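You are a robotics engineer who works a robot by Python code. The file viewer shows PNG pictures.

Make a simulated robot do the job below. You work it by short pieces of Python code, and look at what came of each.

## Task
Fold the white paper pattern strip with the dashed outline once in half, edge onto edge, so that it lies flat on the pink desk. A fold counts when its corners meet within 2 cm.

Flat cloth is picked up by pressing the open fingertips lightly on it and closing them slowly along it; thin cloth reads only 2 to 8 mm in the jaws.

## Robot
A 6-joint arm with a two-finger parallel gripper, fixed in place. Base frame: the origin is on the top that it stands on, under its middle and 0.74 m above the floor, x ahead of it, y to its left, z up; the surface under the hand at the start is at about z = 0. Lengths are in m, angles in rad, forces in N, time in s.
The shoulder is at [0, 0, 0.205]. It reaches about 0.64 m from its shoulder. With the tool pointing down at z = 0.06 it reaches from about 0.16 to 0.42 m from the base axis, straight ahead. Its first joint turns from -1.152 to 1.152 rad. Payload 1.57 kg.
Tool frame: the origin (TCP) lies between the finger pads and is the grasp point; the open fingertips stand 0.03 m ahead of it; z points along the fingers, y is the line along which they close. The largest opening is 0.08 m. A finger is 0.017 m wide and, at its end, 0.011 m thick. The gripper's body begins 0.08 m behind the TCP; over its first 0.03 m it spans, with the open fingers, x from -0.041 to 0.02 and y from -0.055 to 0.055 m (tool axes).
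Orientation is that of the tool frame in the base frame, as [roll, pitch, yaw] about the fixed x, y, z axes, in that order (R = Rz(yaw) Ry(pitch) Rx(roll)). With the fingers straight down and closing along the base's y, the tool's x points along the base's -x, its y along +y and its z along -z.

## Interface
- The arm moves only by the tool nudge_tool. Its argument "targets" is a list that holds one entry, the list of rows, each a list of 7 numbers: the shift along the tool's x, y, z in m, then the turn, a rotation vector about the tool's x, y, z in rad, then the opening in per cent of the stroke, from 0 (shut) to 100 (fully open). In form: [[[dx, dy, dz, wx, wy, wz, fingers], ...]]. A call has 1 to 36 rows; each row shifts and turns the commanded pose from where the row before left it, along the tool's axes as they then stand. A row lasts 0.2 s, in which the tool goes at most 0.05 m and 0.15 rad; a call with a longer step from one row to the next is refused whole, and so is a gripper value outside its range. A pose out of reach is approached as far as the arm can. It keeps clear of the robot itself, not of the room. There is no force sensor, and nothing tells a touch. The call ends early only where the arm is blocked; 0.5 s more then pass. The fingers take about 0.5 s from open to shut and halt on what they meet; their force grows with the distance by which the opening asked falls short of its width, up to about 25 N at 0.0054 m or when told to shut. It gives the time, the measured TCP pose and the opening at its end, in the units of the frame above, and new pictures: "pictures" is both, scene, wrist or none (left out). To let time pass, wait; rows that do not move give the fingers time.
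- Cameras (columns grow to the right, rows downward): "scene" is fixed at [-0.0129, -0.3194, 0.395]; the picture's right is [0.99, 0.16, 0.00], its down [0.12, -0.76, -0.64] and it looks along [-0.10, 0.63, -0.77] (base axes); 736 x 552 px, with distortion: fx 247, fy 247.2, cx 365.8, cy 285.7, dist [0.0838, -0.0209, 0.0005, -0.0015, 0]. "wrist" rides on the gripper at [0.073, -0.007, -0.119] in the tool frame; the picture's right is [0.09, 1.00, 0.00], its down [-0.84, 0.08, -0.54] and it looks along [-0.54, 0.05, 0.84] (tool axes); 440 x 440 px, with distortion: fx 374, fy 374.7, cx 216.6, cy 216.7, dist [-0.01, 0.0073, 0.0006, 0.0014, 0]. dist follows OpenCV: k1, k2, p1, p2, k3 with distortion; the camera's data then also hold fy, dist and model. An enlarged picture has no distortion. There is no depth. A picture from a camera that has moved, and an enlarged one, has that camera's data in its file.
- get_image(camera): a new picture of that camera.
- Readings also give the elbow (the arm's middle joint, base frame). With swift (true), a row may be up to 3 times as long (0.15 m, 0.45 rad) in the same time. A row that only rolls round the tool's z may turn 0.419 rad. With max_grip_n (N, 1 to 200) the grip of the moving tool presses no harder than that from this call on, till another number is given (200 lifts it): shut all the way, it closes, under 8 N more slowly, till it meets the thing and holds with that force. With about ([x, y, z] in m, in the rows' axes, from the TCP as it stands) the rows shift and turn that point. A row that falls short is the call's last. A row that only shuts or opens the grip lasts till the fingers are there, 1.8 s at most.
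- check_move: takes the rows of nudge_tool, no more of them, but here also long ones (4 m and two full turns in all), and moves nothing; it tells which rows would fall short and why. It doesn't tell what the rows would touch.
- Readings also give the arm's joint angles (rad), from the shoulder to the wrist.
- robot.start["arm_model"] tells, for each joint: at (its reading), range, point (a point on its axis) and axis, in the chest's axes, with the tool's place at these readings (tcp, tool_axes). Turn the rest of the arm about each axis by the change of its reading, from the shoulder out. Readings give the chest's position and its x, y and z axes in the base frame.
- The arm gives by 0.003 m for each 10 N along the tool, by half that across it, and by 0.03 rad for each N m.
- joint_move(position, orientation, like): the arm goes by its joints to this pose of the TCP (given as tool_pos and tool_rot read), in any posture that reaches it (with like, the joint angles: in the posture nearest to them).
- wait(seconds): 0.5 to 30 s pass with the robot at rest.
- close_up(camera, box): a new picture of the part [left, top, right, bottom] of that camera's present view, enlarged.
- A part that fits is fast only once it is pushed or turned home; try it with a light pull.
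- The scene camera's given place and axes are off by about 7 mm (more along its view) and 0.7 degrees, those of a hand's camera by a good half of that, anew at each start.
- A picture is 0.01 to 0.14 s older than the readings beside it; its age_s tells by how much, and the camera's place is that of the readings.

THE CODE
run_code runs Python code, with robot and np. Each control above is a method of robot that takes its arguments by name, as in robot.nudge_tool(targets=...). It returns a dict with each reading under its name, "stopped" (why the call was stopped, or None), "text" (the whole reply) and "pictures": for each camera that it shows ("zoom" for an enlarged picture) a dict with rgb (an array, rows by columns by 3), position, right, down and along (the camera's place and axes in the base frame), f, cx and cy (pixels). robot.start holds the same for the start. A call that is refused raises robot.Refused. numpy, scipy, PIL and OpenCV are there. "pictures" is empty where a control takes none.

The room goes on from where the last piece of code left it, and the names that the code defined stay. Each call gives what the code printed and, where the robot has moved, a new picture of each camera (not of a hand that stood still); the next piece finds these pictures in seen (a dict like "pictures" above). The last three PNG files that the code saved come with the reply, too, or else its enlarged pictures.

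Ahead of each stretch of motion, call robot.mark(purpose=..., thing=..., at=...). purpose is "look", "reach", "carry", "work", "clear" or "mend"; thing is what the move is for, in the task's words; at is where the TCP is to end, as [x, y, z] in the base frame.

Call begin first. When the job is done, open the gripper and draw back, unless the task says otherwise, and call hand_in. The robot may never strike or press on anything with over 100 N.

Request:
begin()

```text
The code runs in /workdir/runs/start0.
time_s: 0.0
tool_pos: [0.1877, 0.2357, 0.2158]
tool_rot: [3.139, 0.0, -3.141]
width: 0.0799
joint angles: [-1.033, 0.38, 0.0, 1.19, 0.0, 1.569, 1.031]
elbow: [0.0567, 0.0951, 0.4093]
chest position: [-0.0002, -0.0001, 0.2044]
chest axes: [[1.0, -0.0002, 0.0], [0.0002, 1.0, 0.0], [0.0, 0.0, 1.0]]
at 0 s; pictures: scene, wrist
```

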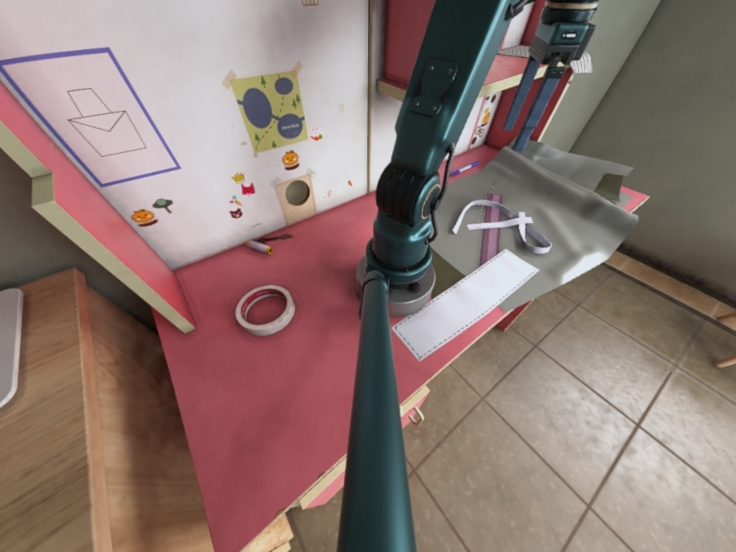

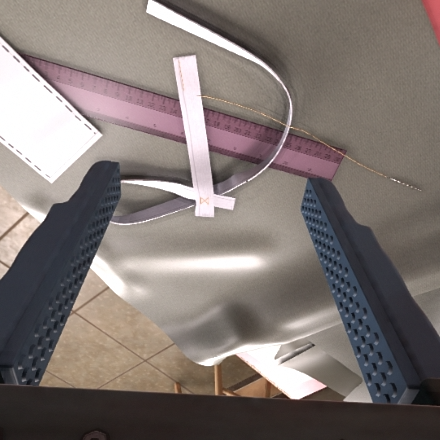

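```python
print(robot.start.keys())
for k,v in robot.start.items():
    if k!='pictures': print(k,v)
for c,p in robot.start['pictures'].items():
    print(c,{k:v for k,v in p.items() if k!='rgb'})
z1=robot.close_up(camera='scene',box=[370,200,570,380])
z2=robot.close_up(camera='scene',box=[400,100,680,330])
print({k:v for k,v in z1['pictures']['zoom'].items() if k!='rgb'})
```

```text
dict_keys(['stopped', 'text', 'time_s', 'tool_pos', 'tool_rot', 'width', 'joint angles', 'elbow', 'chest position', 'chest axes', 'pictures', 'arm_model'])
stopped None
text time_s: 0.0
tool_pos: [0.1877, 0.2357, 0.2158]
tool_rot: [3.139, 0.0, -3.141]
width: 0.0799
joint angles: [-1.033, 0.38, 0.0, 1.19, 0.0, 1.569, 1.031]
elbow: [0.0567, 0.0951, 0.4093]
chest position: [-0.0002, -0.0001, 0.2044]
chest axes: [[1.0, -0.0002, 0.0], [0.0002, 1.0, 0.0], [0.0, 0.0, 1.0]]
time_s 0.0
tool_pos [0.1877, 0.2357, 0.2158]
tool_rot [3.139, 0.0, -3.141]
width 0.0799
joint angles [-1.033, 0.38, 0.0, 1.19, 0.0, 1.569, 1.031]
elbow [0.0567, 0.0951, 0.4093]
chest position [-0.0002, -0.0001, 0.2044]
chest axes [[1.0, -0.0002, 0.0], [0.0002, 1.0, 0.0], [0.0, 0.0, 1.0]]
arm_model {'at': [-1.03289, 0.38031, 0.0, 1.19066, 0.00017, 1.56853, 1.03097], 'range': [[-1.11701, 1.11701], [-1.46608, 2.05949], [0.0, 0.0], [0.03491, 2.56563], [-2.86234, 2.86234], [-2.00713, 2.00713], [-3.00197, 3.00197]], 'point': [[0.0, 0.0, -0.105], [0.0, 0.0, 0.0], [0.0129, 0.0217, 0.0632], [0.0543, 0.091, 0.2019], [0.086, 0.1441, 0.2253], [0.188, 0.2362, 0.2253], [0.1881, 0.2363, 0.1663]], 'axis': [[0.0, 0.0, -1.0], [-0.8588, 0.5124, 0.0], [0.0, 0.0, 0.0], [-0.8588, 0.5124, 0.0], [0.5124, 0.8588, -0.0003], [-0.8588, 0.5124, 0.0002], [0.0008, 0.0018, -1.0]], 'slides': [False, False, False, False, False, False, False], 'tcp': [0.1882, 0.2366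, 0.0113], 'tool_axes': [[-1.0, -0.0019, -0.0008], [-0.0019, 1.0, 0.0018], [0.0008, 0.0018, -1.0]]}
scene {'position': array([-0.0129, -0.3194,  0.395 ]), 'right': array([0.9876, 0.1569, 0.    ]), 'down': array([ 0.1212, -0.7627, -0.6353]), 'along': array([-0.0997,  0.6274, -0.7723]), 'f': 247.0, 'cx': 365.8, 'cy': 285.7, 'fy': 247.2, 'dist': array([ 0.0838, -0.0209,  0.0005, -0.0015,  0.    ]), 'model': 'radial', 'age_s': 0.132}
wrist {'position': array([0.1141, 0.23  , 0.3359]), 'right': array([-0.091 ,  0.9959,  0.0023]), 'down': array([0.8364, 0.0751, 0.5429]), 'along': array([ 0.5405,  0.0513, -0.8398]), 'f': 374.0, 'cx': 216.6, 'cy': 216.7, 'fy': 374.7, 'dist': array([-0.01  ,  0.0073,  0.0006,  0.0014,  0.    ]), 'model': 'radial', 'age_s': 0.141}
{'position': array([-0.0129, -0.3194,  0.395 ]), 'right': array([0.9876, 0.1569, 0.    ]), 'down': array([ 0.1212, -0.7627, -0.6353]), 'along': array([-0.0997,  0.6274, -0.7723]), 'f': 764.0, 'cx': 58.1, 'cy': 262.3, 'age_s': 0.132}
at 0 s; pictures: 002_zoom.png, 003_zoom.png
```

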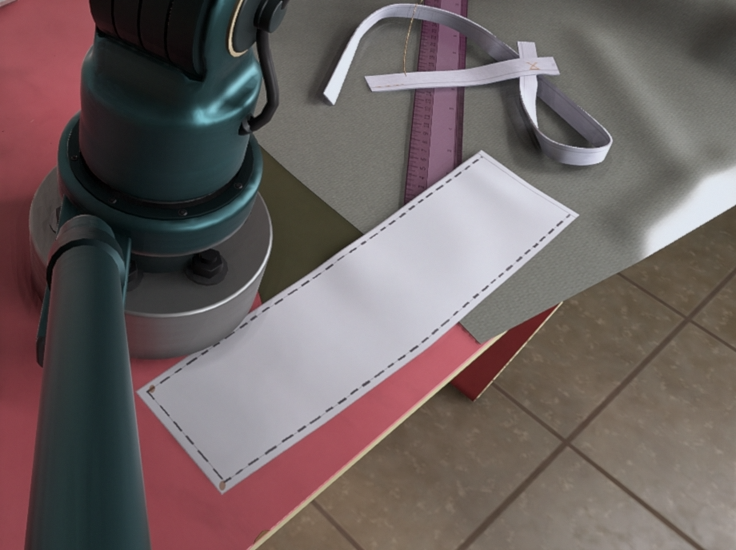

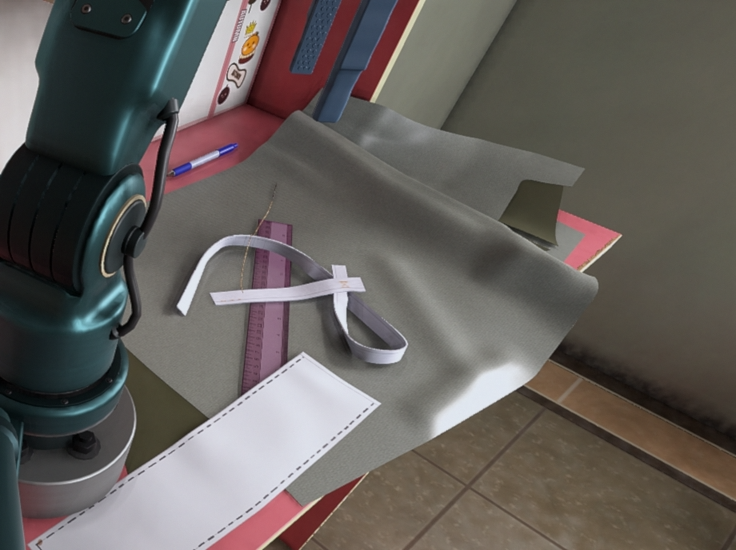

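```python
import cv2
from PIL import Image
from scipy.spatial.transform import Rotation as Rot
def ray(p,u,v):
    if 'dist' in p and p['dist'] is not None:
        K=np.array([[p['f'],0,p['cx']],[0,p.get('fy',p['f']),p['cy']],[0,0,1]])
        x,y=cv2.undistortPoints(np.array([[[u,v]]],float),K,np.array(p['dist'],float))[0,0]
    else:
        x=(u-p['cx'])/p['f'];y=(v-p['cy'])/p.get('fy',p['f'])
    d=np.array(p['along'])+x*np.array(p['right'])+y*np.array(p['down'])
    return np.array(p['position']),d/np.linalg.norm(d)
def onz(p,u,v,z=0):
    o,d=ray(p,u,v);return o+d*(z-o[2])/d[2]
def proj(p,X):
    X=np.atleast_2d(X)-np.array(p['position'])
    c=np.stack([X@p['right'],X@p['down'],X@p['along']],1)
    K=np.array([[p['f'],0,p['cx']],[0,p.get('fy',p['f']),p['cy']],[0,0,1]])
    d=np.array(p.get('dist',np.zeros(5)),float)
    return cv2.projectPoints(c,np.zeros(3),np.zeros(3),K,d)[0][:,0]
def tri(obs):
    A=np.zeros((3,3));b=np.zeros(3);rs=[]
    for p,u,v in obs:
        o,d=ray(p,u,v);M=np.eye(3)-np.outer(d,d);A+=M;b+=M@o;rs.append((o,M))
    X=np.linalg.solve(A,b);return X,[np.linalg.norm(M@(X-o)) for o,M in rs]
Z1=z1['pictures']['zoom'];Z2=z2['pictures']['zoom']
W0=robot.start['pictures']['wrist'];S0=robot.start['pictures']['scene']
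np.set_printoptions(precision=4,suppress=True)
cs={'nearL':(137,391),'nearR':(222,494),'farR':(579,215),'farL':(481,150)}
P={k:onz(Z1,*v) for k,v in cs.items()}
for k in P: print(k,P[k],np.hypot(*P[k][:2]),np.arctan2(P[k][1],P[k][0]))
print(np.linalg.norm(P['nearL']-P['nearR']),np.linalg.norm(P['farL']-P['farR']),np.linalg.norm(P['nearL']-P['farL']),np.linalg.norm(P['nearR']-P['farR']))
print('desk edge',onz(Z1,250,548),onz(Z1,500,335),onz(Z2,621,235))
print('wrist',onz(W0,103,135),onz(W0,52,183))
print(tri([(Z1,481,150),(W0,103,135)]),tri([(Z1,579,215),(W0,52,183)]))
print('ruler',tri([(Z2,259,220),(W0,346,151)]),tri([(Z2,293,224),(W0,336,180)]))
w=robot.close_up(camera='wrist',box=[0,20,200,220])
z3=robot.close_up(camera='scene',box=[380,290,470,370])
z4=robot.close_up(camera='scene',box=[465,235,555,305])
```

```text
nearL [-0.0027 -0.088   0.    ] 0.08804279864541531 -1.6014578488482507
nearR [ 0.0481 -0.1435  0.    ] 0.1513199491968886 -1.2475865176249084
farR [0.2922 0.1018 0.    ] 0.3094272127508373 0.3352573014430791
farL [0.2368 0.1614 0.    ] 0.2865517455088403 0.5982380829530237
0.07519964176212211 0.08136419748636699 0.34575338927428495 0.34607959688813017
desk edge [ 0.0629 -0.1701  0.    ] [ 0.2162 -0.0132  0.    ] [0.6401 0.4279 0.    ]
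wrist [0.249 0.136 0.   ] [0.3048 0.0807 0.    ]
(array([0.2342, 0.1427, 0.0175]), [np.float64(0.007315071641546244), np.float64(0.007315071641546223)]) (array([0.2892, 0.0894, 0.0144]), [np.float64(0.006492411962848447), np.float64(0.006492411962848514)])
ruler (array([0.226 , 0.3587, 0.0222]), [np.float64(0.009157854750948977), np.float64(0.009157854750948966)]) (array([0.2596, 0.3577, 0.021 ]), [np.float64(0.0055771277962548245), np.float64(0.005577127796254773)])
at 0 s; pictures: 004_zoom.png, 005_zoom.png, 006_zoom.png
```

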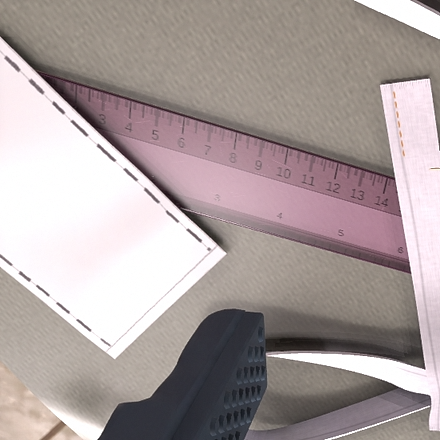

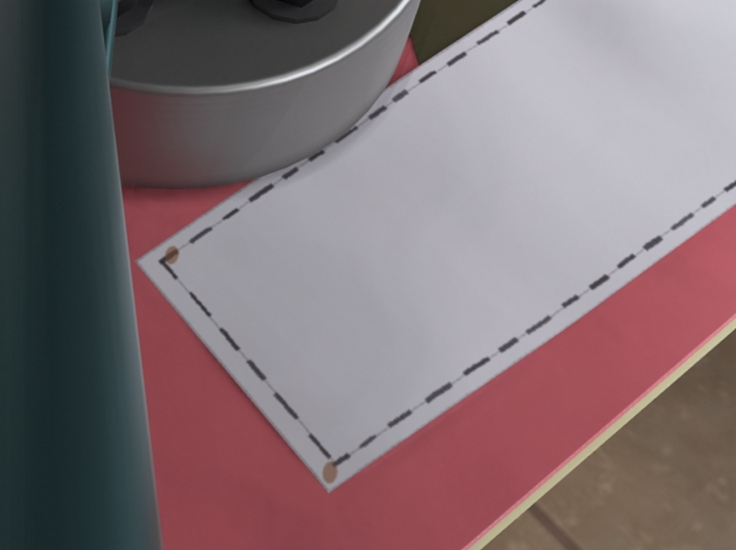

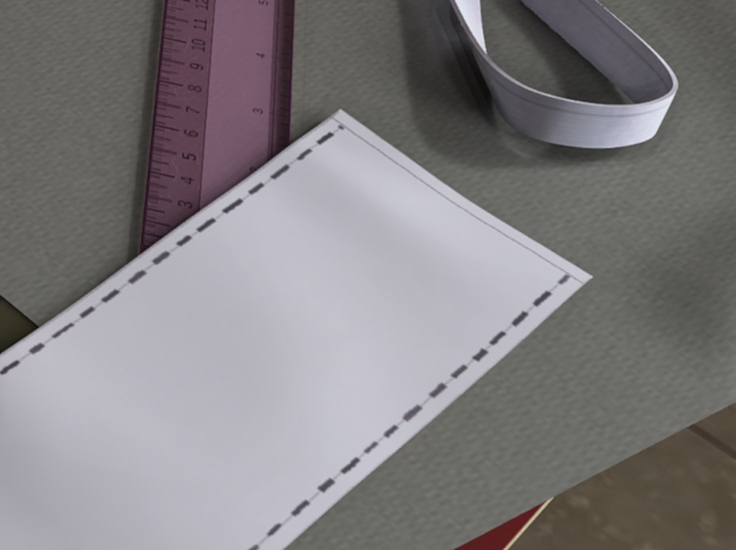

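```python
def Rm(rpy): return Rot.from_euler('xyz',rpy).as_matrix()
p0=np.array(robot.start['tool_pos']);R0=Rm(robot.start['tool_rot'])
pts=[]
for sy in(-1,1):
    for x in(-0.0085,0.0085):
        for y in(0.04,0.051):
            for z in (0.03,):
                pts.append(p0+R0@np.array([x,sy*y,z]))
pts=np.array(pts)
def overlay(p,pts,name,scale=1,col=(0,255,0)):
    im=np.ascontiguousarray(p['rgb'].copy())
    if scale!=1: im=cv2.resize(im,None,fx=scale,fy=scale,interpolation=cv2.INTER_CUBIC)
    for q in proj(p,pts):
        cv2.circle(im,(int(round((q[0]+.5)*scale-.5)),int(round((q[1]+.5)*scale-.5))),2,col,-1)
    Image.fromarray(im).save(name)
overlay(W0,pts,'a.png',2)
z5=robot.close_up(camera='scene',box=[480,60,600,170])['pictures']['zoom']
overlay(z5,pts,'b.png')
z6=robot.close_up(camera='scene',box=[330,210,470,330])['pictures']['zoom']
a=np.linspace(0,2*np.pi,48)
overlay(z6,np.vstack([np.c_[0.065*np.cos(a),0.065*np.sin(a),0*a]]),'c.png')
```

```text
at 0 s; pictures: a.png, b.png, c.png
```

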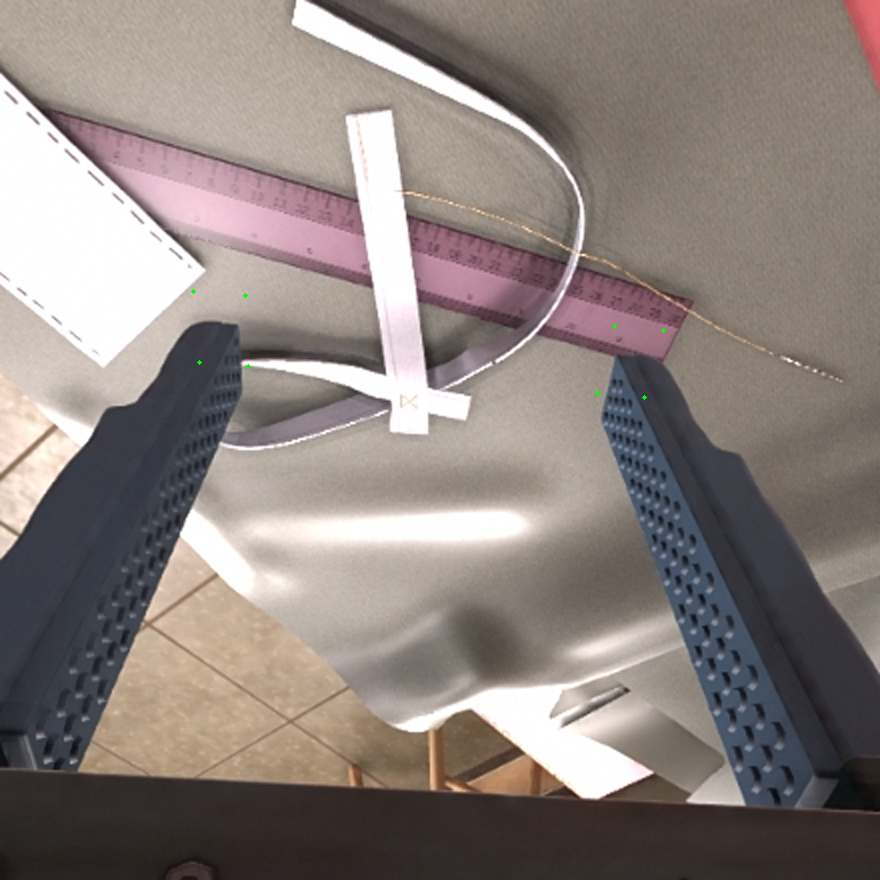

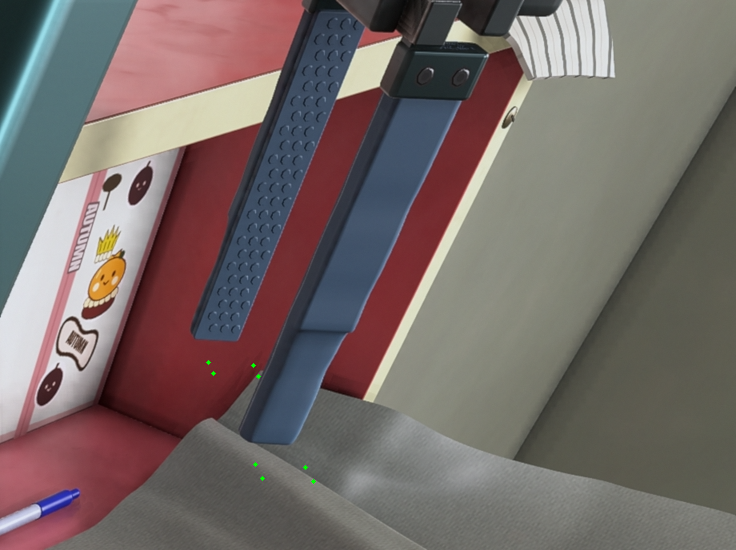

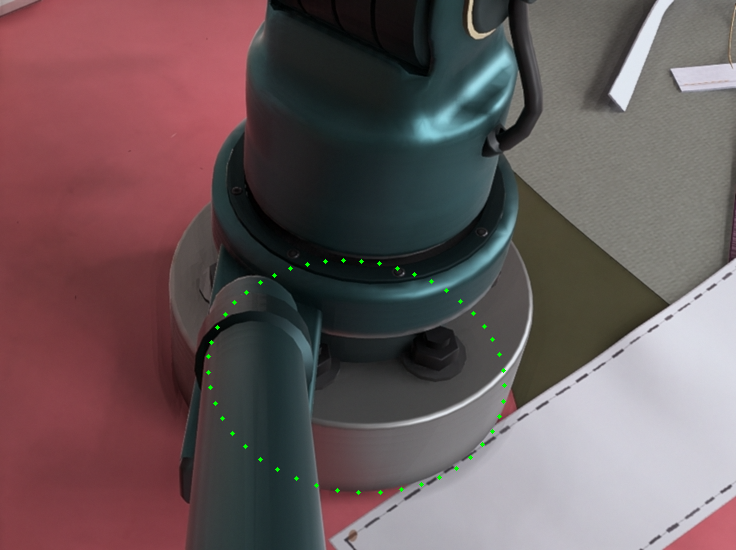

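```python
ang=np.deg2rad(45.3)
U=np.array([np.cos(ang),np.sin(ang),0]);N=np.array([np.sin(ang),-np.cos(ang),0]);Z=np.array([0,0,1.])
def unz(X): X=np.asarray(X);return np.stack([X@U,X@N,X[...,2]],-1)
def xyz(u,n,z): return u*U+n*N+z*Z
def ori(th=0,ph=0,yaw=0):
    # th: body leans to +n ; ph: body leans to -u ; yaw about vertical
    R=np.stack([-N,U,-Z],1)
    R=Rot.from_rotvec(U*np.deg2rad(th)).as_matrix()@R
    R=Rot.from_rotvec(N*np.deg2rad(ph)).as_matrix()@R
    return Rot.from_rotvec(Z*np.deg2rad(yaw)).as_matrix()@R
print(unz(-ori(30)[:,2]),unz(-ori(0,30)[:,2]))
def tcp_of(tip,R): return np.asarray(tip)-0.03*R[:,2]
cmd={'p':p0.copy(),'R':R0.copy(),'g':100.}
def rows_from(poses,start=None):
    p,R=(cmd['p'],cmd['R']) if start is None else start
    rows=[]
    for q,Q,g in poses:
        d=R.T@(q-p);w=Rot.from_matrix(R.T@Q).as_rotvec()
        rows.append([*map(float,d),*map(float,w),float(g)]);p,R=q,Q
    return rows
def line(q,Q,g,n,ease=True):
    p,R,g0=cmd['p'],cmd['R'],cmd['g'];w=Rot.from_matrix(R.T@Q).as_rotvec();out=[]
    for i in range(1,n+1):
        s=i/n
        if ease: s=0.5*s+0.5*(3*s*s-2*s**3)
        out.append((p+s*(q-p),R@Rot.from_rotvec(s*w).as_matrix(),g0+s*(g-g0)))
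    return out
log=[]
def go(poses,pictures='both',**kw):
    r=robot.nudge_tool(targets=[rows_from(poses)],pictures=pictures,**kw)
    cmd['p'],cmd['R'],cmd['g']=poses[-1][0].copy(),poses[-1][1].copy(),poses[-1][2]
    pm=np.array(r['tool_pos']);Rr=Rm(r['tool_rot'])
    print('t',r['time_s'],'stopped',r['stopped'],'w',r['width'],'q',r['joint angles'])
    print(' tip unz',unz(pm+0.03*Rr[:,2]),'err',unz(pm-cmd['p']),'rot err',Rot.from_matrix(cmd['R'].T@Rr).as_rotvec())
    log.append(r);return r
for k in P: print(k,unz(P[k]))
for th in(15,20,25,30,35):
  for u in(-0.03,-0.06):
    poses=[(tcp_of(xyz(0.25,0.1,0.02),ori()),ori(),50),(tcp_of(xyz(0.1,0.1,0.11),ori(th/2)),ori(th/2),0),(tcp_of(xyz(u,0.10,0.012),ori(th)),ori(th),0)]
    r=robot.check_move(targets=[rows_from(poses)])
    print(th,u,r['text'])
```

```text
[0.    0.5   0.866] [-0.5   -0.     0.866]
nearL [-0.0644  0.06    0.    ]
nearR [-0.0682  0.1351  0.    ]
farR [0.2779 0.1361 0.    ]
farL [0.2813 0.0548 0.    ]
15 -0.03 every row is in reach
15 -0.06 every row is in reach
20 -0.03 every row is in reach
20 -0.06 every row is in reach
25 -0.03 every row is in reach
25 -0.06 every row is in reach
30 -0.03 every row is in reach
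30 -0.06 every row is in reach
35 -0.03 every row is in reach
35 -0.06 every row is in reach
at 0 s; pictures: scene, wrist
```

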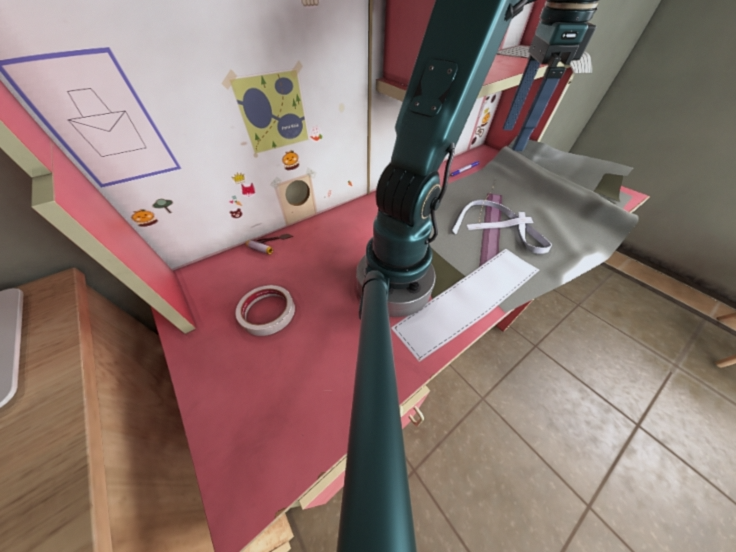

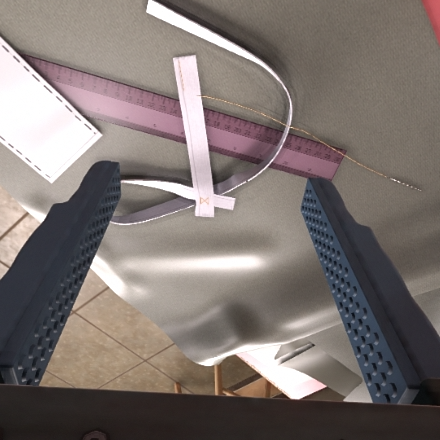

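```python
for th,ph,u in[(0,0,-.03),(5,0,-.03),(10,0,-.03),(10,0,-.05),(15,0,-.08),(25,0,-.08),(25,10,-.03),(25,15,-.03),(35,15,-.03),(35,25,-.03),(20,10,-.04),(20,0,-.2)]:
    poses=[(tcp_of(xyz(0.25,0.1,0.02),ori()),ori(),50),(tcp_of(xyz(0.1,0.1,0.11),ori(th/2)),ori(th/2),0),(tcp_of(xyz(u,0.10,0.012),ori(th,ph)),ori(th,ph),0)]
    r=robot.check_move(targets=[rows_from(poses)])
    print(th,ph,u,r['text'])
```

```text
0 0 -0.03 would fall short: row 3 (row 3: joint 3 at its end (1 is at the shoulder); short by 0.122 m and 0.0 rad; no clear posture reaches the last pose from here; it does with the tool turned by [0.0, 0.524, 0.0] rad about the base axes)
5 0 -0.03 would fall short: row 3 (row 3: joint 3 at its end (1 is at the shoulder); short by 0.105 m and 0.017 rad; no clear posture reaches the last pose from here; it does with the tool turned by [0.0, 0.262, 0.017] rad about the base axes)
10 0 -0.03 would fall short: row 3 (row 3: joint 3 at its end (1 is at the shoulder); short by 0.081 m and 0.035 rad; no clear posture reaches the last pose from here; it does with the tool turned by [0.0, 0.262, 0.035] rad about the base axes)
10 0 -0.05 would fall short: row 3 (row 3: joint 3 at its end (1 is at the shoulder); short by 0.096 m and 0.035 rad; no clear posture reaches the last pose from here; it does with the tool turned by [0.0, 0.262, 0.035] rad about the base axes)
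15 0 -0.08 every row is in reach
25 0 -0.08 every row is in reach
25 10 -0.03 every row is in reach
25 15 -0.03 every row is in reach
35 15 -0.03 every row is in reach
35 25 -0.03 every row is in reach
20 10 -0.04 every row is in reach
20 0 -0.2 would fall short: row 3 (row 3: the arm would meet the robot's body; short by 0.118 m and 0.07 rad; no clear posture reaches the last pose from here)
at 0 s; pictures: scene, wrist
```

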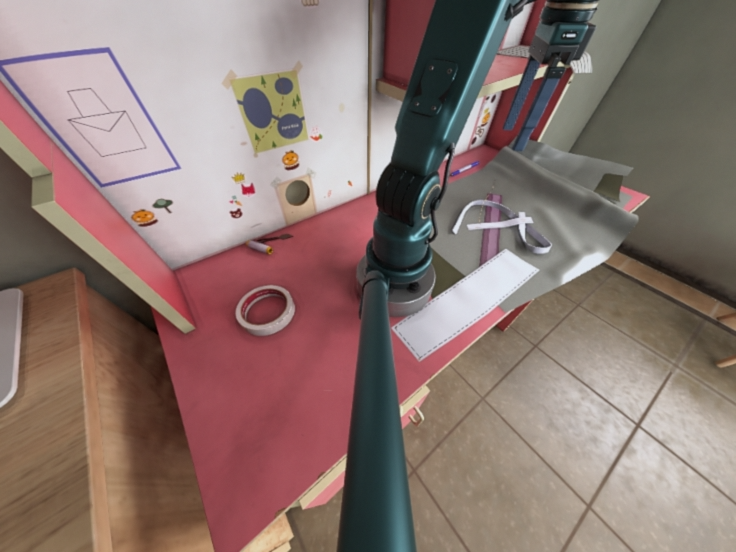

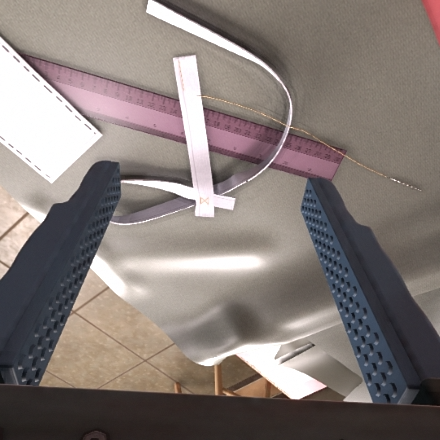

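```python
AM=robot.start['arm_model'];CH=np.array(robot.start['chest position'])
def fk(q):
    R=np.eye(3);t=np.zeros(3);pts=[]
    for i in range(7):
        a=np.array(AM['axis'][i]);c=np.array(AM['point'][i])
        pts.append(R@c+t+CH)
        if np.linalg.norm(a)<.5: continue
        Ri=Rot.from_rotvec(a/np.linalg.norm(a)*(q[i]-AM['at'][i])).as_matrix()
        t=t+R@(c-Ri@c);R=R@Ri
    return R@np.array(AM['tcp'])+t+CH,R@np.array(AM['tool_axes']).T,np.array(pts)
from scipy.optimize import least_squares
def ik(p,R,q0=None):
    q0=np.array(AM['at']) if q0 is None else np.array(q0)
    def f(q):
        a,B,_=fk(q);return np.r_[a-p,0.2*Rot.from_matrix(B.T@R).as_rotvec(),1e-5*(q-q0)]
    return least_squares(f,q0).x
for th,ph,u in[(0,0,.25),(15,0,-.03),(20,0,-.03),(20,15,-.03),(25,20,-.04),(25,30,-.04),(30,30,-.05)]:
    R=ori(th,ph);q=ik(tcp_of(xyz(u,.1,.01),R),R,[0.8,0.1,0,2,0,1.3,0] if u<0 else None);print(th,ph,u,q)
print(unz(p0))
R1=ori(0,0,15);t1=xyz(0.275,0.06,0.135)
robot.mark(purpose='reach',thing='far end of the white paper pattern strip',at=[float(x) for x in tcp_of(xyz(0.245,0.1,0.005),ori())])
r1=go(line(tcp_of(t1,R1),R1,85,7))
```

```text
0 0 0.25 [-0.5609  0.5002 -0.      1.9809 -0.0001  0.6604  1.3411]
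15 0 -0.03 [0.7145 0.2299 0.     2.5659 0.0297 0.6071 0.0391]
20 0 -0.03 [0.7218 0.3178 0.     2.4667 0.0307 0.7057 0.0315]
20 15 -0.03 [ 1.0368  0.4056 -0.      2.3368  0.2048  0.8178 -0.475 ]
25 20 -0.04 [ 1.1255  0.537   0.      2.1811  0.1817  0.9644 -0.5687]
25 30 -0.04 [ 1.2608  0.6491 -0.      2.0587  0.2355  1.0853 -0.7799]
30 30 -0.05 [ 1.2433  0.7236 -0.      1.9576  0.1787  1.1731 -0.7373]
[ 0.2996 -0.0324  0.2158]
t 2.2 stopped None w 0.0677 q [-0.724, 0.291, 0.0, 1.585, -0.002, 1.265, 1.239]
 tip unz [0.2754 0.0581 0.1363] err [ 0.0004 -0.0019  0.0013] rot err [ 0.0006 -0.002  -0.0038]
at 2 s; pictures: scene, wrist
```

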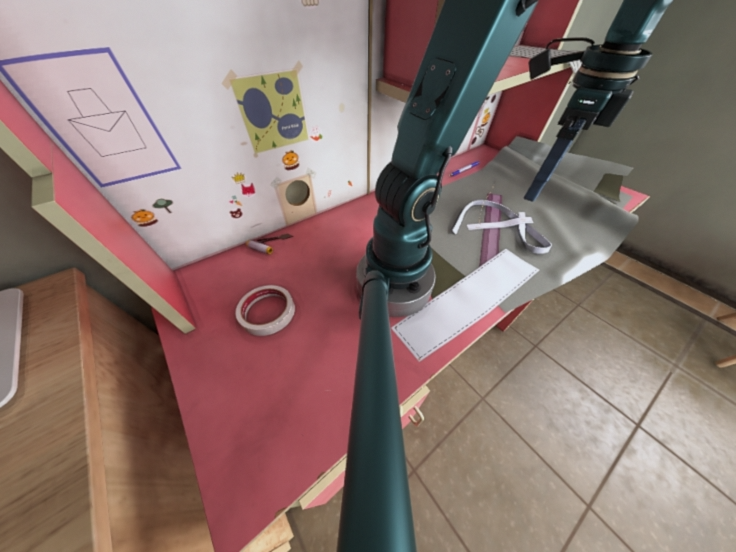

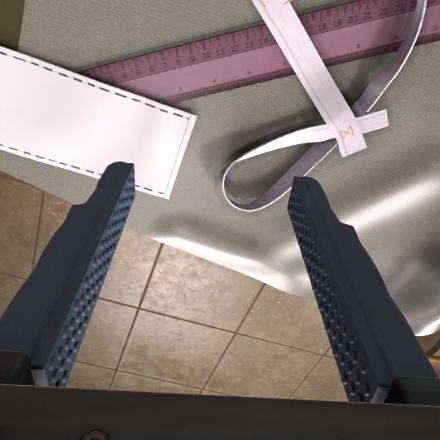

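```python
W1=r1['pictures']['wrist'];S1=r1['pictures']['scene']
W1z=robot.close_up(camera='wrist',box=[60,60,220,220])['pictures']['zoom']
S1z=robot.close_up(camera='scene',box=[480,110,620,220])['pictures']['zoom']
for a,b in[((103,135),(197,115)),((52,183),(168,198))]:
    X,e=tri([(W0,*a),(W1,*b)]);print(unz(X),e)
```

```text
[0.268  0.0741 0.0157] [np.float64(0.002507552877351224), np.float64(0.002507552877351248)]
[0.2677 0.1453 0.021 ] [np.float64(0.0024003441857328098), np.float64(0.0024003441857327586)]
at 2 s; pictures: 035_zoom.png, 036_zoom.png
```

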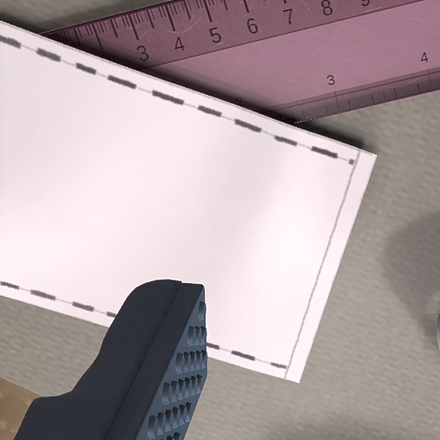

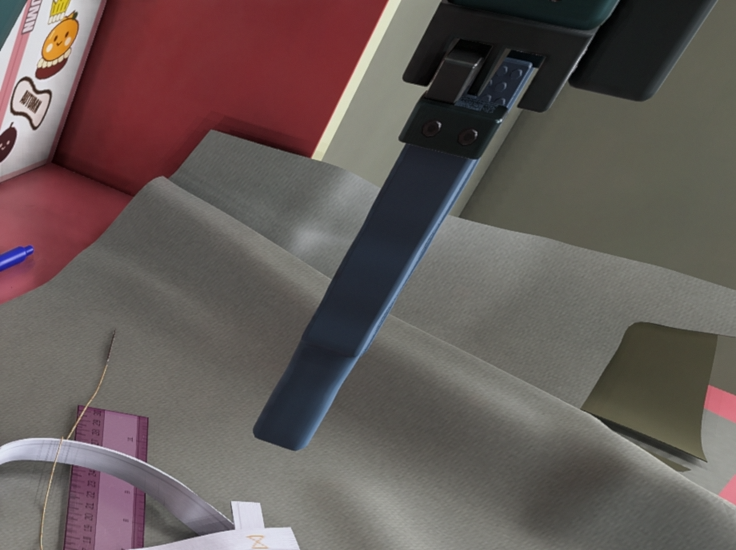

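```python
R2=ori();t2=xyz(0.248,0.10,0.06)
r2=go(line(tcp_of(t2,R2),R2,60,6))
W2=robot.get_image(camera='wrist')['pictures']['wrist'];S2=r2['pictures']['scene']
W2z=robot.close_up(camera='wrist',box=[100,20,340,260])['pictures']['zoom']
S2z=robot.close_up(camera='scene',box=[460,190,580,300])['pictures']['zoom']
```

```text
t 3.9 stopped None w 0.0477 q [-0.559, 0.356, 0.0, 1.897, 0.005, 0.888, 1.333]
 tip unz [0.2488 0.0985 0.0614] err [ 0.0008 -0.0014  0.0014] rot err [-0.0006  0.003  -0.0036]
at 4 s; pictures: scene, wrist, 039_zoom.png, 040_zoom.png
```

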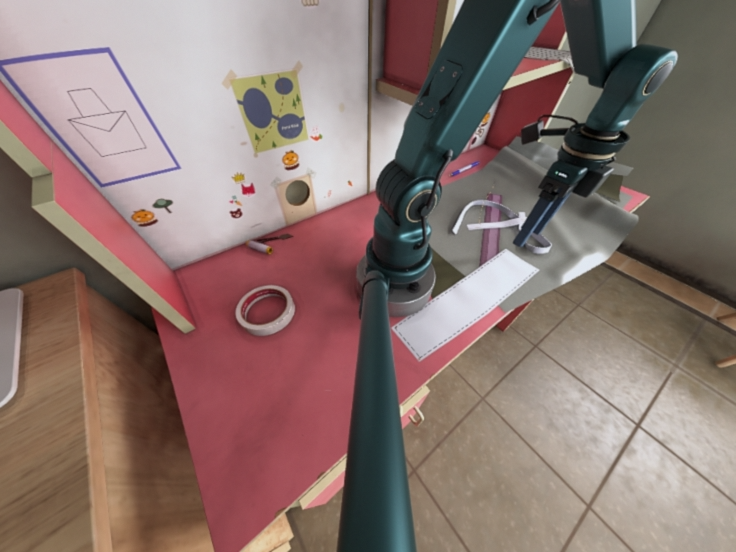

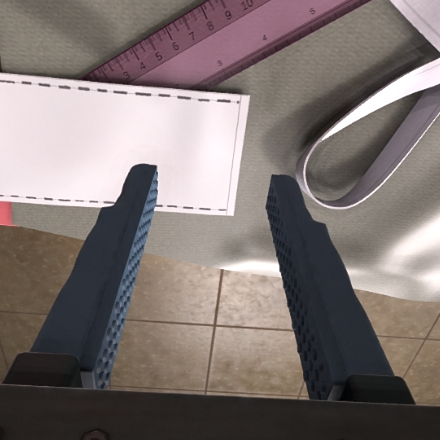

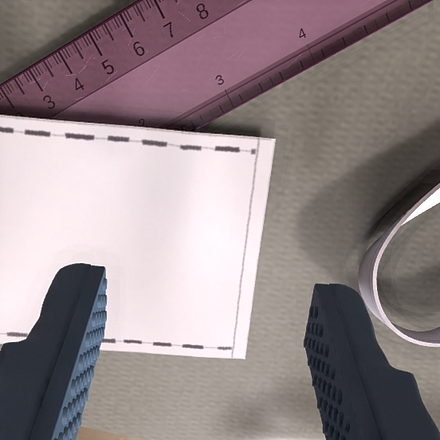

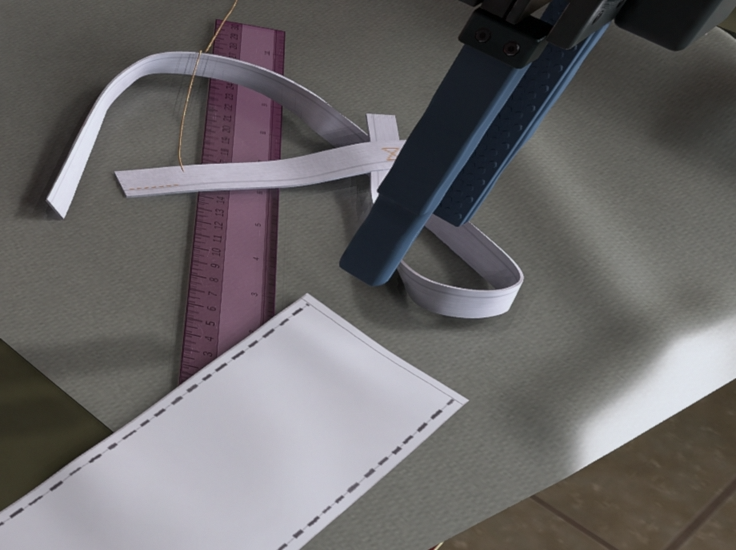

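```python
Wz0=w['pictures']['zoom'];Z3=z3['pictures']['zoom'];Z4=z4['pictures']['zoom']
T0=(p0,R0);T1=(np.array(r1['tool_pos']),Rm(r1['tool_rot']));T2=(np.array(r2['tool_pos']),Rm(r2['tool_rot']))
def camR(p): return np.stack([p['right'],p['down'],p['along']],1)
for T,Wp in[(T0,W0),(T1,W1),(T2,W2)]:
    print(T[1].T@(Wp['position']-T[0]),(T[1].T@camR(Wp)).T.ravel())
def corr(p,x,kind):
    q=dict(p);Rc=camR(p);d=x[:6] if kind=='w' else x[6:12]
    q['position']=np.array(p['position'])+Rc@d[:3];Rn=Rc@Rot.from_rotvec(d[3:]).as_matrix()
    q['right'],q['down'],q['along']=Rn[:,0],Rn[:,1],Rn[:,2];return q
feat={
'farL':[(Wz0,'w',228,253),(W1z,'w',377,154),(W2z,'w',275,139),(Z4,'s',340,109)],
'farR':[(Wz0,'w',115,359),(W1z,'w',299,383),(W2z,'w',245,359),(Z4,'s',593,277)],
'dot':[(Wz0,'w',210,248),(W1z,'w',352,161),(W2z,'w',253,151),(Z4,'s',342,127)],
'i3':[(Wz0,'w',217,198),(W1z,'w',331,80),(W2z,'w',220,79),(Z4,'s',258,111)],
'i4':[(Wz0,'w',280,216),(W1z,'w',424,56),(W2z,'w',302,33),(Z4,'s',261,56)],
'c5':[(Wz0,'w',156,135),(W1z,'w',215,35),(W2z,'w',109,67),(Z4,'s',190,156)],
'c3':[(Wz0,'w',102,119),(W1z,'w',143,53),(W2z,'w',49,101),(Z4,'s',186,204)],
'X':[(W0,'w',204,200),(W1,'w',347,132),(Z1,'s',534,67)],
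'rulA':[(W0,'w',346,150.5),(S2z,'s',216,19)],
'needle':[(W0,'w',421.5,189.5),(S1z,'s',115,329)],
}
sift=cv2.SIFT_create(contrastThreshold=0.01)
def kp(p):
    g=cv2.resize(cv2.cvtColor(p['rgb'],cv2.COLOR_RGB2GRAY),None,fx=2,fy=2,interpolation=cv2.INTER_CUBIC)
    k,d=sift.detectAndCompute(g,None);return np.array([(np.array(a.pt)+.5)/2-.5-.125 for a in k]),d
K=[kp(p) for p in(W0,W1,W2)];Ws=[W0,W1,W2];cnt=0
for i,j in[(0,1),(1,2),(0,2)]:
    for m,n2 in cv2.BFMatcher().knnMatch(K[i][1],K[j][1],k=2):
        if m.distance<0.7*n2.distance:
            a,b=K[i][0][m.queryIdx],K[j][0][m.trainIdx]
            if np.linalg.norm(a-b)<30 or a[1]>370: continue
            X,e=tri([(Ws[i],*a),(Ws[j],*b)])
            if e[0]<0.006 and (-0.03<X[2]<0.05 or -0.9<X[2]<-0.6):
                feat['s%d'%cnt]=[(Ws[i],'w',*a),(Ws[j],'w',*b)];cnt+=1
print(cnt)
def solve(feat,extra=None,nx=0):
    def res(x):
        out=list(x[:3]/0.003)+list(x[3:6]/0.005)+list(x[6:9]/0.006)+list(x[9:12]/0.009)
        for k,obs in feat.items():
            o=[(corr(p,x,kd),u,v) for p,kd,u,v in obs];X,_=tri(o)
            for p,u,v in o:
                c,d=ray(p,u,v);e=(X-c)/np.linalg.norm(X-c)-d
                out+=list(camR(p).T[:2]@e/0.002)
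        if extra: out+=list(extra(x))
        return np.array(out)
    return least_squares(res,np.zeros(12+nx),loss='soft_l1',x_scale=0.003)
s=solve(feat);xc=s.x;print(xc,s.cost)
def pt(obs,x): return tri([(corr(p,x,kd),u,v) for p,kd,u,v in obs])
for k in feat:
    X,e=pt(feat[k],xc);print(k,unz(X),np.round(e,4))
```

```text
008]
s274 [ 0.3557  1.0143 -0.7275] [0.0008 0.0008]
s275 [ 0.2097  0.0344 -0.0035] [0.0003 0.0003]
s276 [ 0.3254  0.859  -0.7012] [0.0017 0.0017]
s277 [ 0.334   0.8851 -0.6961] [0.0011 0.0011]
s278 [ 0.3681  1.051  -0.7797] [0.0015 0.0015]
s279 [ 0.432   1.2534 -0.7279] [0.0023 0.0023]
s280 [ 0.342   0.8922 -0.7073] [0.001 0.001]
s281 [ 0.3421  0.8878 -0.7212] [0.0014 0.0014]
s282 [0.2169 0.0436 0.0011] [0.0003 0.0003]
s283 [ 0.3683  0.9662 -0.7005] [0.0017 0.0017]
s284 [ 0.3592  0.9383 -0.7163] [0.0016 0.0016]
s285 [ 0.3852  1.0304 -0.7103] [0.0021 0.0021]
s286 [ 0.3569  0.917  -0.7119] [0.0014 0.0014]
s287 [ 0.3507  0.855  -0.6657] [0.0008 0.0008]
s288 [ 0.3411  0.8167 -0.6969] [0.001 0.001]
s289 [ 0.3481  0.8487 -0.7038] [0.0021 0.0021]
s290 [ 0.3673  0.9284 -0.7328] [0.002 0.002]
s291 [ 0.3785  0.9574 -0.7261] [0.0014 0.0014]
s292 [ 0.3459  0.8342 -0.7319] [0.0013 0.0013]
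s293 [ 0.3818  0.9494 -0.6972] [0.002 0.002]
s294 [ 0.3637  0.8833 -0.7294] [0.0013 0.0013]
s295 [ 0.373   0.8955 -0.6873] [0.0013 0.0013]
s296 [ 0.4003  1.0125 -0.7251] [0.0019 0.0019]
s297 [ 0.3703  0.877  -0.6917] [0.0018 0.0018]
s298 [ 0.3703  0.877  -0.6917] [0.0018 0.0018]
s299 [ 0.3696  0.865  -0.7076] [0.0012 0.0012]
s300 [ 0.4066  0.9903 -0.7285] [0.0015 0.0015]
s301 [0.2501 0.1312 0.0195] [0.0008 0.0008]
s302 [ 0.4139  1.005  -0.7191] [0.0014 0.0014]
s303 [ 0.383   0.8924 -0.7484] [0.0018 0.0018]
s304 [ 0.3835  0.8685 -0.6927] [0.0013 0.0013]
s305 [ 0.4006  0.9239 -0.727 ] [0.0017 0.0017]
s306 [ 0.3876  0.8603 -0.7003] [0.0012 0.0012]
s307 [ 0.4113  0.9374 -0.7028] [0.0016 0.0016]
s308 [ 0.3899  0.8503 -0.7002] [0.0016 0.0016]
s309 [ 0.2331  0.0649 -0.009 ] [0.0001 0.0001]
s310 [ 0.4906  1.1817 -0.7061] [0.0004 0.0004]
s311 [ 0.3999  0.8599 -0.7049] [0.0013 0.0013]
s312 [ 0.4353  0.9793 -0.7141] [0.0021 0.0021]
s313 [ 0.5162  1.2701 -0.7697] [0.0021 0.0021]
s314 [ 0.5046  1.2318 -0.7963] [0.0022 0.0022]
s315 [ 0.4171  0.9    -0.7143] [0.0022 0.0022]
s316 [ 0.2407  0.0776 -0.0013] [0.0002 0.0002]
s317 [ 0.4077  0.855  -0.7232] [0.0021 0.0021]
s318 [ 0.417   0.8789 -0.7144] [0.0016 0.0016]
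s319 [ 0.4229  0.8938 -0.7223] [0.0011 0.0011]
s320 [0.2326 0.0424 0.0001] [0.0003 0.0003]
s321 [ 0.407   0.8262 -0.7215] [0.0018 0.0018]
s322 [ 0.4298  0.8931 -0.7084] [0.002 0.002]
s323 [0.233  0.0404 0.0005] [0.0004 0.0004]
s324 [ 0.4309  0.8793 -0.7089] [0.0015 0.0015]
s325 [ 0.4166  0.8265 -0.6905] [0.0016 0.0016]
s326 [ 0.4166  0.8265 -0.6905] [0.0016 0.0016]
s327 [ 0.4869  1.0652 -0.7252] [0.0015 0.0015]
s328 [ 0.4425  0.9187 -0.7258] [0.0016 0.0016]
s329 [ 0.4425  0.9187 -0.7258] [0.0016 0.0016]
s330 [ 0.4228  0.8386 -0.6928] [0.0016 0.0016]
s331 [ 0.5067  1.1175 -0.7159] [0.0027 0.0027]
s332 [ 0.5067  1.1175 -0.7159] [0.0027 0.0027]
s333 [ 0.4466  0.9118 -0.729 ] [0.0017 0.0017]
s334 [ 0.4466  0.9118 -0.729 ] [0.0017 0.0017]
s335 [ 0.4187  0.8149 -0.7116] [0.0015 0.0015]
s336 [ 0.4187  0.8149 -0.7116] [0.0015 0.0015]
s337 [ 0.4406  0.8777 -0.7025] [0.0012 0.0012]
s338 [ 0.4587  0.9295 -0.7065] [0.0016 0.0016]
s339 [ 0.2481  0.0785 -0.0025] [0.0002 0.0002]
s340 [ 0.4816  1.0006 -0.7183] [0.0024 0.0024]
s341 [ 0.4431  0.8486 -0.6493] [0.0021 0.0021]
s342 [0.2426 0.056  0.0005] [0.0004 0.0004]
s343 [ 0.5457  1.1827 -0.7024] [0.0026 0.0026]
s344 [ 0.4482  0.8581 -0.6892] [0.0016 0.0016]
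s345 [ 0.4858  0.9802 -0.7021] [0.0024 0.0024]
s346 [ 0.4819  0.9587 -0.7072] [0.0019 0.0019]
s347 [ 0.5141  1.0587 -0.7094] [0.0021 0.0021]
s348 [0.2515 0.0786 0.0033] [0.0003 0.0003]
s349 [0.2515 0.0786 0.0033] [0.0003 0.0003]
s350 [ 0.4561  0.8642 -0.6775] [0.0021 0.0021]
s351 [ 0.4808  0.9456 -0.7067] [0.0018 0.0018]
s352 [ 0.4808  0.9456 -0.7067] [0.0018 0.0018]
s353 [ 0.5225  1.0723 -0.7026] [0.0019 0.0019]
s354 [0.2518 0.0778 0.0008] [0.0003 0.0003]
s355 [ 0.479   0.9305 -0.7028] [0.0017 0.0017]
s356 [0.2374 0.0308 0.0001] [0.0004 0.0004]
s357 [ 0.4659  0.8817 -0.6861] [0.002 0.002]
s358 [ 0.4646  0.8736 -0.7186] [0.0019 0.0019]
s359 [ 0.4629  0.8627 -0.7206] [0.0017 0.0017]
s360 [ 0.5747  1.2135 -0.7251] [0.0021 0.0021]
s361 [ 0.5817  1.2169 -0.7436] [0.0022 0.0022]
s362 [ 0.4764  0.8715 -0.7106] [0.002 0.002]
s363 [ 0.2548  0.0745 -0.0017] [0.0003 0.0003]
s364 [ 0.4941  0.9208 -0.7216] [0.0022 0.0022]
s365 [0.2541 0.0698 0.0047] [0.0007 0.0007]
s366 [ 0.5283  1.0031 -0.7225] [0.0025 0.0025]
s367 [ 0.5301  0.9873 -0.7013] [0.0024 0.0024]
s368 [ 0.2626  0.0876 -0.0015] [0.0005 0.0005]
s369 [ 0.4909  0.8546 -0.6966] [0.0021 0.0021]
s370 [ 0.5247  0.9565 -0.7003] [0.0028 0.0028]
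s371 [ 0.5386  0.9838 -0.7171] [0.0023 0.0023]
s372 [ 0.5154  0.8989 -0.6794] [0.0023 0.0023]
s373 [ 0.2679  0.0637 -0.0017] [0.0004 0.0004]
s374 [0.2915 0.1081 0.015 ] [0.0009 0.0009]
s375 [ 0.2794  0.0487 -0.0015] [0.0005 0.0005]
s376 [ 0.2878  0.0647 -0.001 ] [0.0006 0.0006]
s377 [ 0.2878  0.0647 -0.001 ] [0.0006 0.0006]
s378 [ 0.2856  0.053  -0.0021] [0.0005 0.0005]
s379 [ 0.2856  0.053  -0.0021] [0.0005 0.0005]
s380 [ 0.2918  0.0658 -0.0032] [0.0005 0.0005]
s381 [ 0.2887  0.0572 -0.0025] [0.0005 0.0005]
s382 [ 0.2873  0.0523 -0.0017] [0.0005 0.0005]
s383 [ 0.2869  0.0466 -0.0015] [0.0005 0.0005]
s384 [0.2819 0.0287 0.0012] [0.0005 0.0005]
s385 [0.2819 0.0287 0.0012] [0.0005 0.0005]
s386 [ 0.2922  0.0521 -0.0031] [0.0004 0.0004]
s387 [ 0.2974  0.0609 -0.0027] [0.0005 0.0005]
s388 [ 0.2935  0.0512 -0.0029] [0.0005 0.0005]
s389 [0.2961 0.0559 0.    ] [0.0006 0.0006]
s390 [ 0.2957  0.0546 -0.0003] [0.0006 0.0006]
s391 [ 0.3016  0.0571 -0.0018] [0.0006 0.0006]
s392 [ 0.3017  0.0547 -0.0011] [0.0006 0.0006]
s393 [0.311  0.0787 0.0127] [0.0003 0.0003]
s394 [0.3317 0.1239 0.0098] [0.0011 0.0011]
s395 [ 0.2993  0.0431 -0.0035] [0.0004 0.0004]
s396 [ 0.299   0.0405 -0.0005] [0.0006 0.0006]
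s397 [ 0.3001  0.0419 -0.0019] [0.0005 0.0005]
s398 [ 0.3032  0.0449 -0.0023] [0.0005 0.0005]
s399 [ 0.3069  0.0501 -0.0021] [0.0005 0.0005]
s400 [ 0.3036  0.0368 -0.0019] [0.0006 0.0006]
s401 [ 0.3042  0.0381 -0.0014] [0.0005 0.0005]
s402 [ 0.3071  0.0419 -0.0011] [0.0006 0.0006]
s403 [ 0.3093  0.0455 -0.0014] [0.0006 0.0006]
s404 [ 0.3119  0.0475 -0.0034] [0.0004 0.0004]
s405 [ 0.3085  0.0389 -0.0016] [0.0005 0.0005]
s406 [ 0.3071  0.0351 -0.0014] [0.0007 0.0007]
s407 [ 0.3082  0.0365 -0.0018] [0.0005 0.0005]
s408 [ 0.3099  0.0394 -0.0007] [0.0006 0.0006]
s409 [0.311  0.0537 0.032 ] [0.0013 0.0013]
s410 [ 0.3107  0.038  -0.0008] [0.0006 0.0006]
s411 [ 0.3107  0.038  -0.0008] [0.0006 0.0006]
s412 [ 0.3142  0.0433 -0.0017] [0.0006 0.0006]
s413 [ 0.3256  0.0625 -0.0098] [0.001 0.001]
s414 [0.3269 0.0746 0.0178] [0.0006 0.0006]
s415 [ 0.3175  0.045  -0.002 ] [0.0006 0.0006]
s416 [ 0.3142  0.0363 -0.0016] [0.0006 0.0006]
s417 [ 0.3174  0.0425 -0.0001] [0.0007 0.0007]
s418 [ 0.9101  0.9913 -0.6894] [0.0037 0.0037]
s419 [ 0.3182  0.0292 -0.0009] [0.0007 0.0007]
s420 [ 0.9988  1.0757 -0.7021] [0.0044 0.0044]
s421 [ 0.9509  0.9234 -0.6988] [0.0033 0.0033]
s422 [ 0.3489  0.0661 -0.002 ] [0.0009 0.0009]
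s423 [ 0.9731  0.9679 -0.6834] [0.0037 0.0037]
s424 [ 0.9812  0.9728 -0.7023] [0.004 0.004]
s425 [ 1.0197  1.0502 -0.6973] [0.0044 0.0044]
s426 [0.329  0.0234 0.0028] [0.0004 0.0004]
s427 [ 1.0018  0.9612 -0.7013] [0.0043 0.0043]
s428 [0.3383 0.0357 0.0037] [0.0003 0.0003]
s429 [0.3328 0.0247 0.004 ] [0.0007 0.0007]
s430 [0.3345 0.0258 0.0054] [0.0008 0.0008]
s431 [ 1.1003  1.1083 -0.7048] [0.0041 0.0041]
s432 [ 1.1003  1.1083 -0.7048] [0.0041 0.0041]
s433 [ 1.0612  1.0291 -0.7035] [0.0035 0.0035]
s434 [ 1.1095  1.0624 -0.6916] [0.0032 0.0032]
s435 [0.1524 0.0531 0.0109] [0.0008 0.0008]
s436 [0.1691 0.0721 0.0157] [0.0007 0.0007]
s437 [0.1691 0.0721 0.0157] [0.0007 0.0007]
s438 [0.2165 0.1272 0.0336] [0.0003 0.0003]
s439 [0.2258 0.1262 0.0408] [0. 0.]
s440 [0.173  0.0445 0.0114] [0.0005 0.0005]
s441 [0.2092 0.0546 0.0151] [0.0003 0.0003]
s442 [0.2534 0.0702 0.0178] [0.0004 0.0004]
s443 [0.2409 0.0558 0.0146] [0. 0.]
s444 [0.3741 0.1735 0.0059] [0.0005 0.0005]
s445 [0.2858 0.0634 0.0099] [0.0005 0.0005]
s446 [0.307  0.0394 0.0098] [0.0005 0.0005]
at 4 s; pictures: none, as the robot has not moved
```

```python
print(xc,s.cost)
for k in list(feat)[:10]:
    X,e=pt(feat[k],xc);print(k,unz(X),np.round(e,4))
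for nm,p in[('W0',W0),('Wz0',Wz0),('W1',W1),('W1z',W1z),('r2',r2['pictures']['wrist']),('W2',W2),('W2z',W2z)]:
    print(nm,p['position'],p['along'],p['right'],p['f'],p['cx'],p['cy'],p['age_s'])
print(proj(W1,onz(W1z,377,154)),proj(W1,onz(W1z,299,383)))
print(proj(W2,onz(W2z,275,139)),proj(W2,onz(W2z,245,359)))
for T,Wp in[(T0,W0),(T1,W1),(T2,W2)]:
    print(T[1].T@(Wp['position']-T[0]),(T[1].T@camR(Wp)).T.ravel())
for r in(robot.start,r1,r2):
    print(fk(r['joint angles'])[0]-r['tool_pos'],r['chest position'],r['chest axes'])
```

```text
[-0.0079 -0.0024 -0.0007  0.0274  0.0011  0.014   0.0013  0.0002  0.0072
  0.0046  0.005   0.0267] 259.2101501577927
farL [0.2561 0.0684 0.0146] [0.0007 0.0011 0.0008 0.0001]
farR [0.2558 0.1443 0.0099] [0.001  0.0009 0.0007 0.0003]
dot [0.2504 0.0725 0.0141] [0.0004 0.0011 0.0006 0.0005]
i3 [0.2391 0.0544 0.0137] [0.0009 0.001  0.0003 0.0001]
i4 [0.2597 0.0412 0.0138] [0.001  0.0014 0.0007 0.0001]
c5 [0.2089 0.0537 0.0136] [0.0006 0.001  0.0005 0.0001]
c3 [0.1926 0.0641 0.0134] [0.0008 0.0008 0.0003 0.0002]
X [0.3612 0.0413 0.0231] [0.0008 0.0017 0.001 ]
rulA [ 0.4085 -0.0865  0.0181] [0.0006 0.0006]
needle [ 0.4888 -0.1204  0.0205] [0.0002 0.0002]
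W0 [0.1141 0.23   0.3359] [ 0.5405  0.0513 -0.8398] [-0.091   0.9959  0.0023] 374.0 216.6 216.7 0.141
Wz0 [0.1141 0.23   0.3359] [ 0.5405  0.0513 -0.8398] [-0.091   0.9959  0.0023] 816.3 476.2 432.0 0.141
W1 [0.1676 0.1846 0.2852] [ 0.4942 -0.2221 -0.8405] [ 0.409   0.9126 -0.0006] 374.0 216.6 216.7 0.114
W1z [0.1676 0.1846 0.2852] [ 0.4942 -0.2221 -0.8405] [ 0.409   0.9126 -0.0006] 1022.9 430.6 430.4 0.114
r2 [0.1888 0.1528 0.2109] [ 0.4167 -0.3425 -0.8421] [0.635  0.7725 0.0001] 374.0 216.6 216.7 0.133
W2 [0.1888 0.1528 0.2109] [ 0.4167 -0.3425 -0.8421] [0.635  0.7725 0.0001] 374.0 216.6 216.7 0.133
W2z [0.1888 0.1528 0.2109] [ 0.4167 -0.3425 -0.8421] [0.635  0.7725 0.0001] 683.4 214.2 360.7 0.133
[[197.0389 115.5929]] [[168.4953 199.3468]]
[[249.8693  95.309 ]] [[233.4342 215.7694]]
[ 0.0736 -0.0053 -0.1201] [ 0.0904  0.996   0.0003 -0.8364  0.076  -0.5427 -0.5405  0.0488  0.8399]
[ 0.0731 -0.0074 -0.119 ] [ 0.0931  0.9957 -0.0002 -0.8379  0.0783 -0.5402 -0.5378  0.0504  0.8415]
[ 0.0723 -0.0071 -0.1193] [ 0.0885  0.9961  0.0008 -0.8372  0.0748 -0.5419 -0.5398  0.0472  0.8405]
[0.0003 0.0008 0.0001] [-0.0002, -0.0001, 0.2044] [[1.0, -0.0002, 0.0], [0.0002, 1.0, 0.0], [0.0, 0.0, 1.0]]
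[ 0.0009 -0.0008 -0.001 ] [-0.0002, -0.0001, 0.2044] [[1.0, 0.0, 0.0], [0.0, 1.0, 0.0], [0.0, 0.0, 1.0]]
[ 0.001  -0.0002 -0.0004] [-0.0002, -0.0001, 0.2044] [[1.0, 0.0, 0.0], [0.0, 1.0, 0.0], [0.0, 0.0, 1.0]]
at 4 s; pictures: none, as the robot has not moved
```

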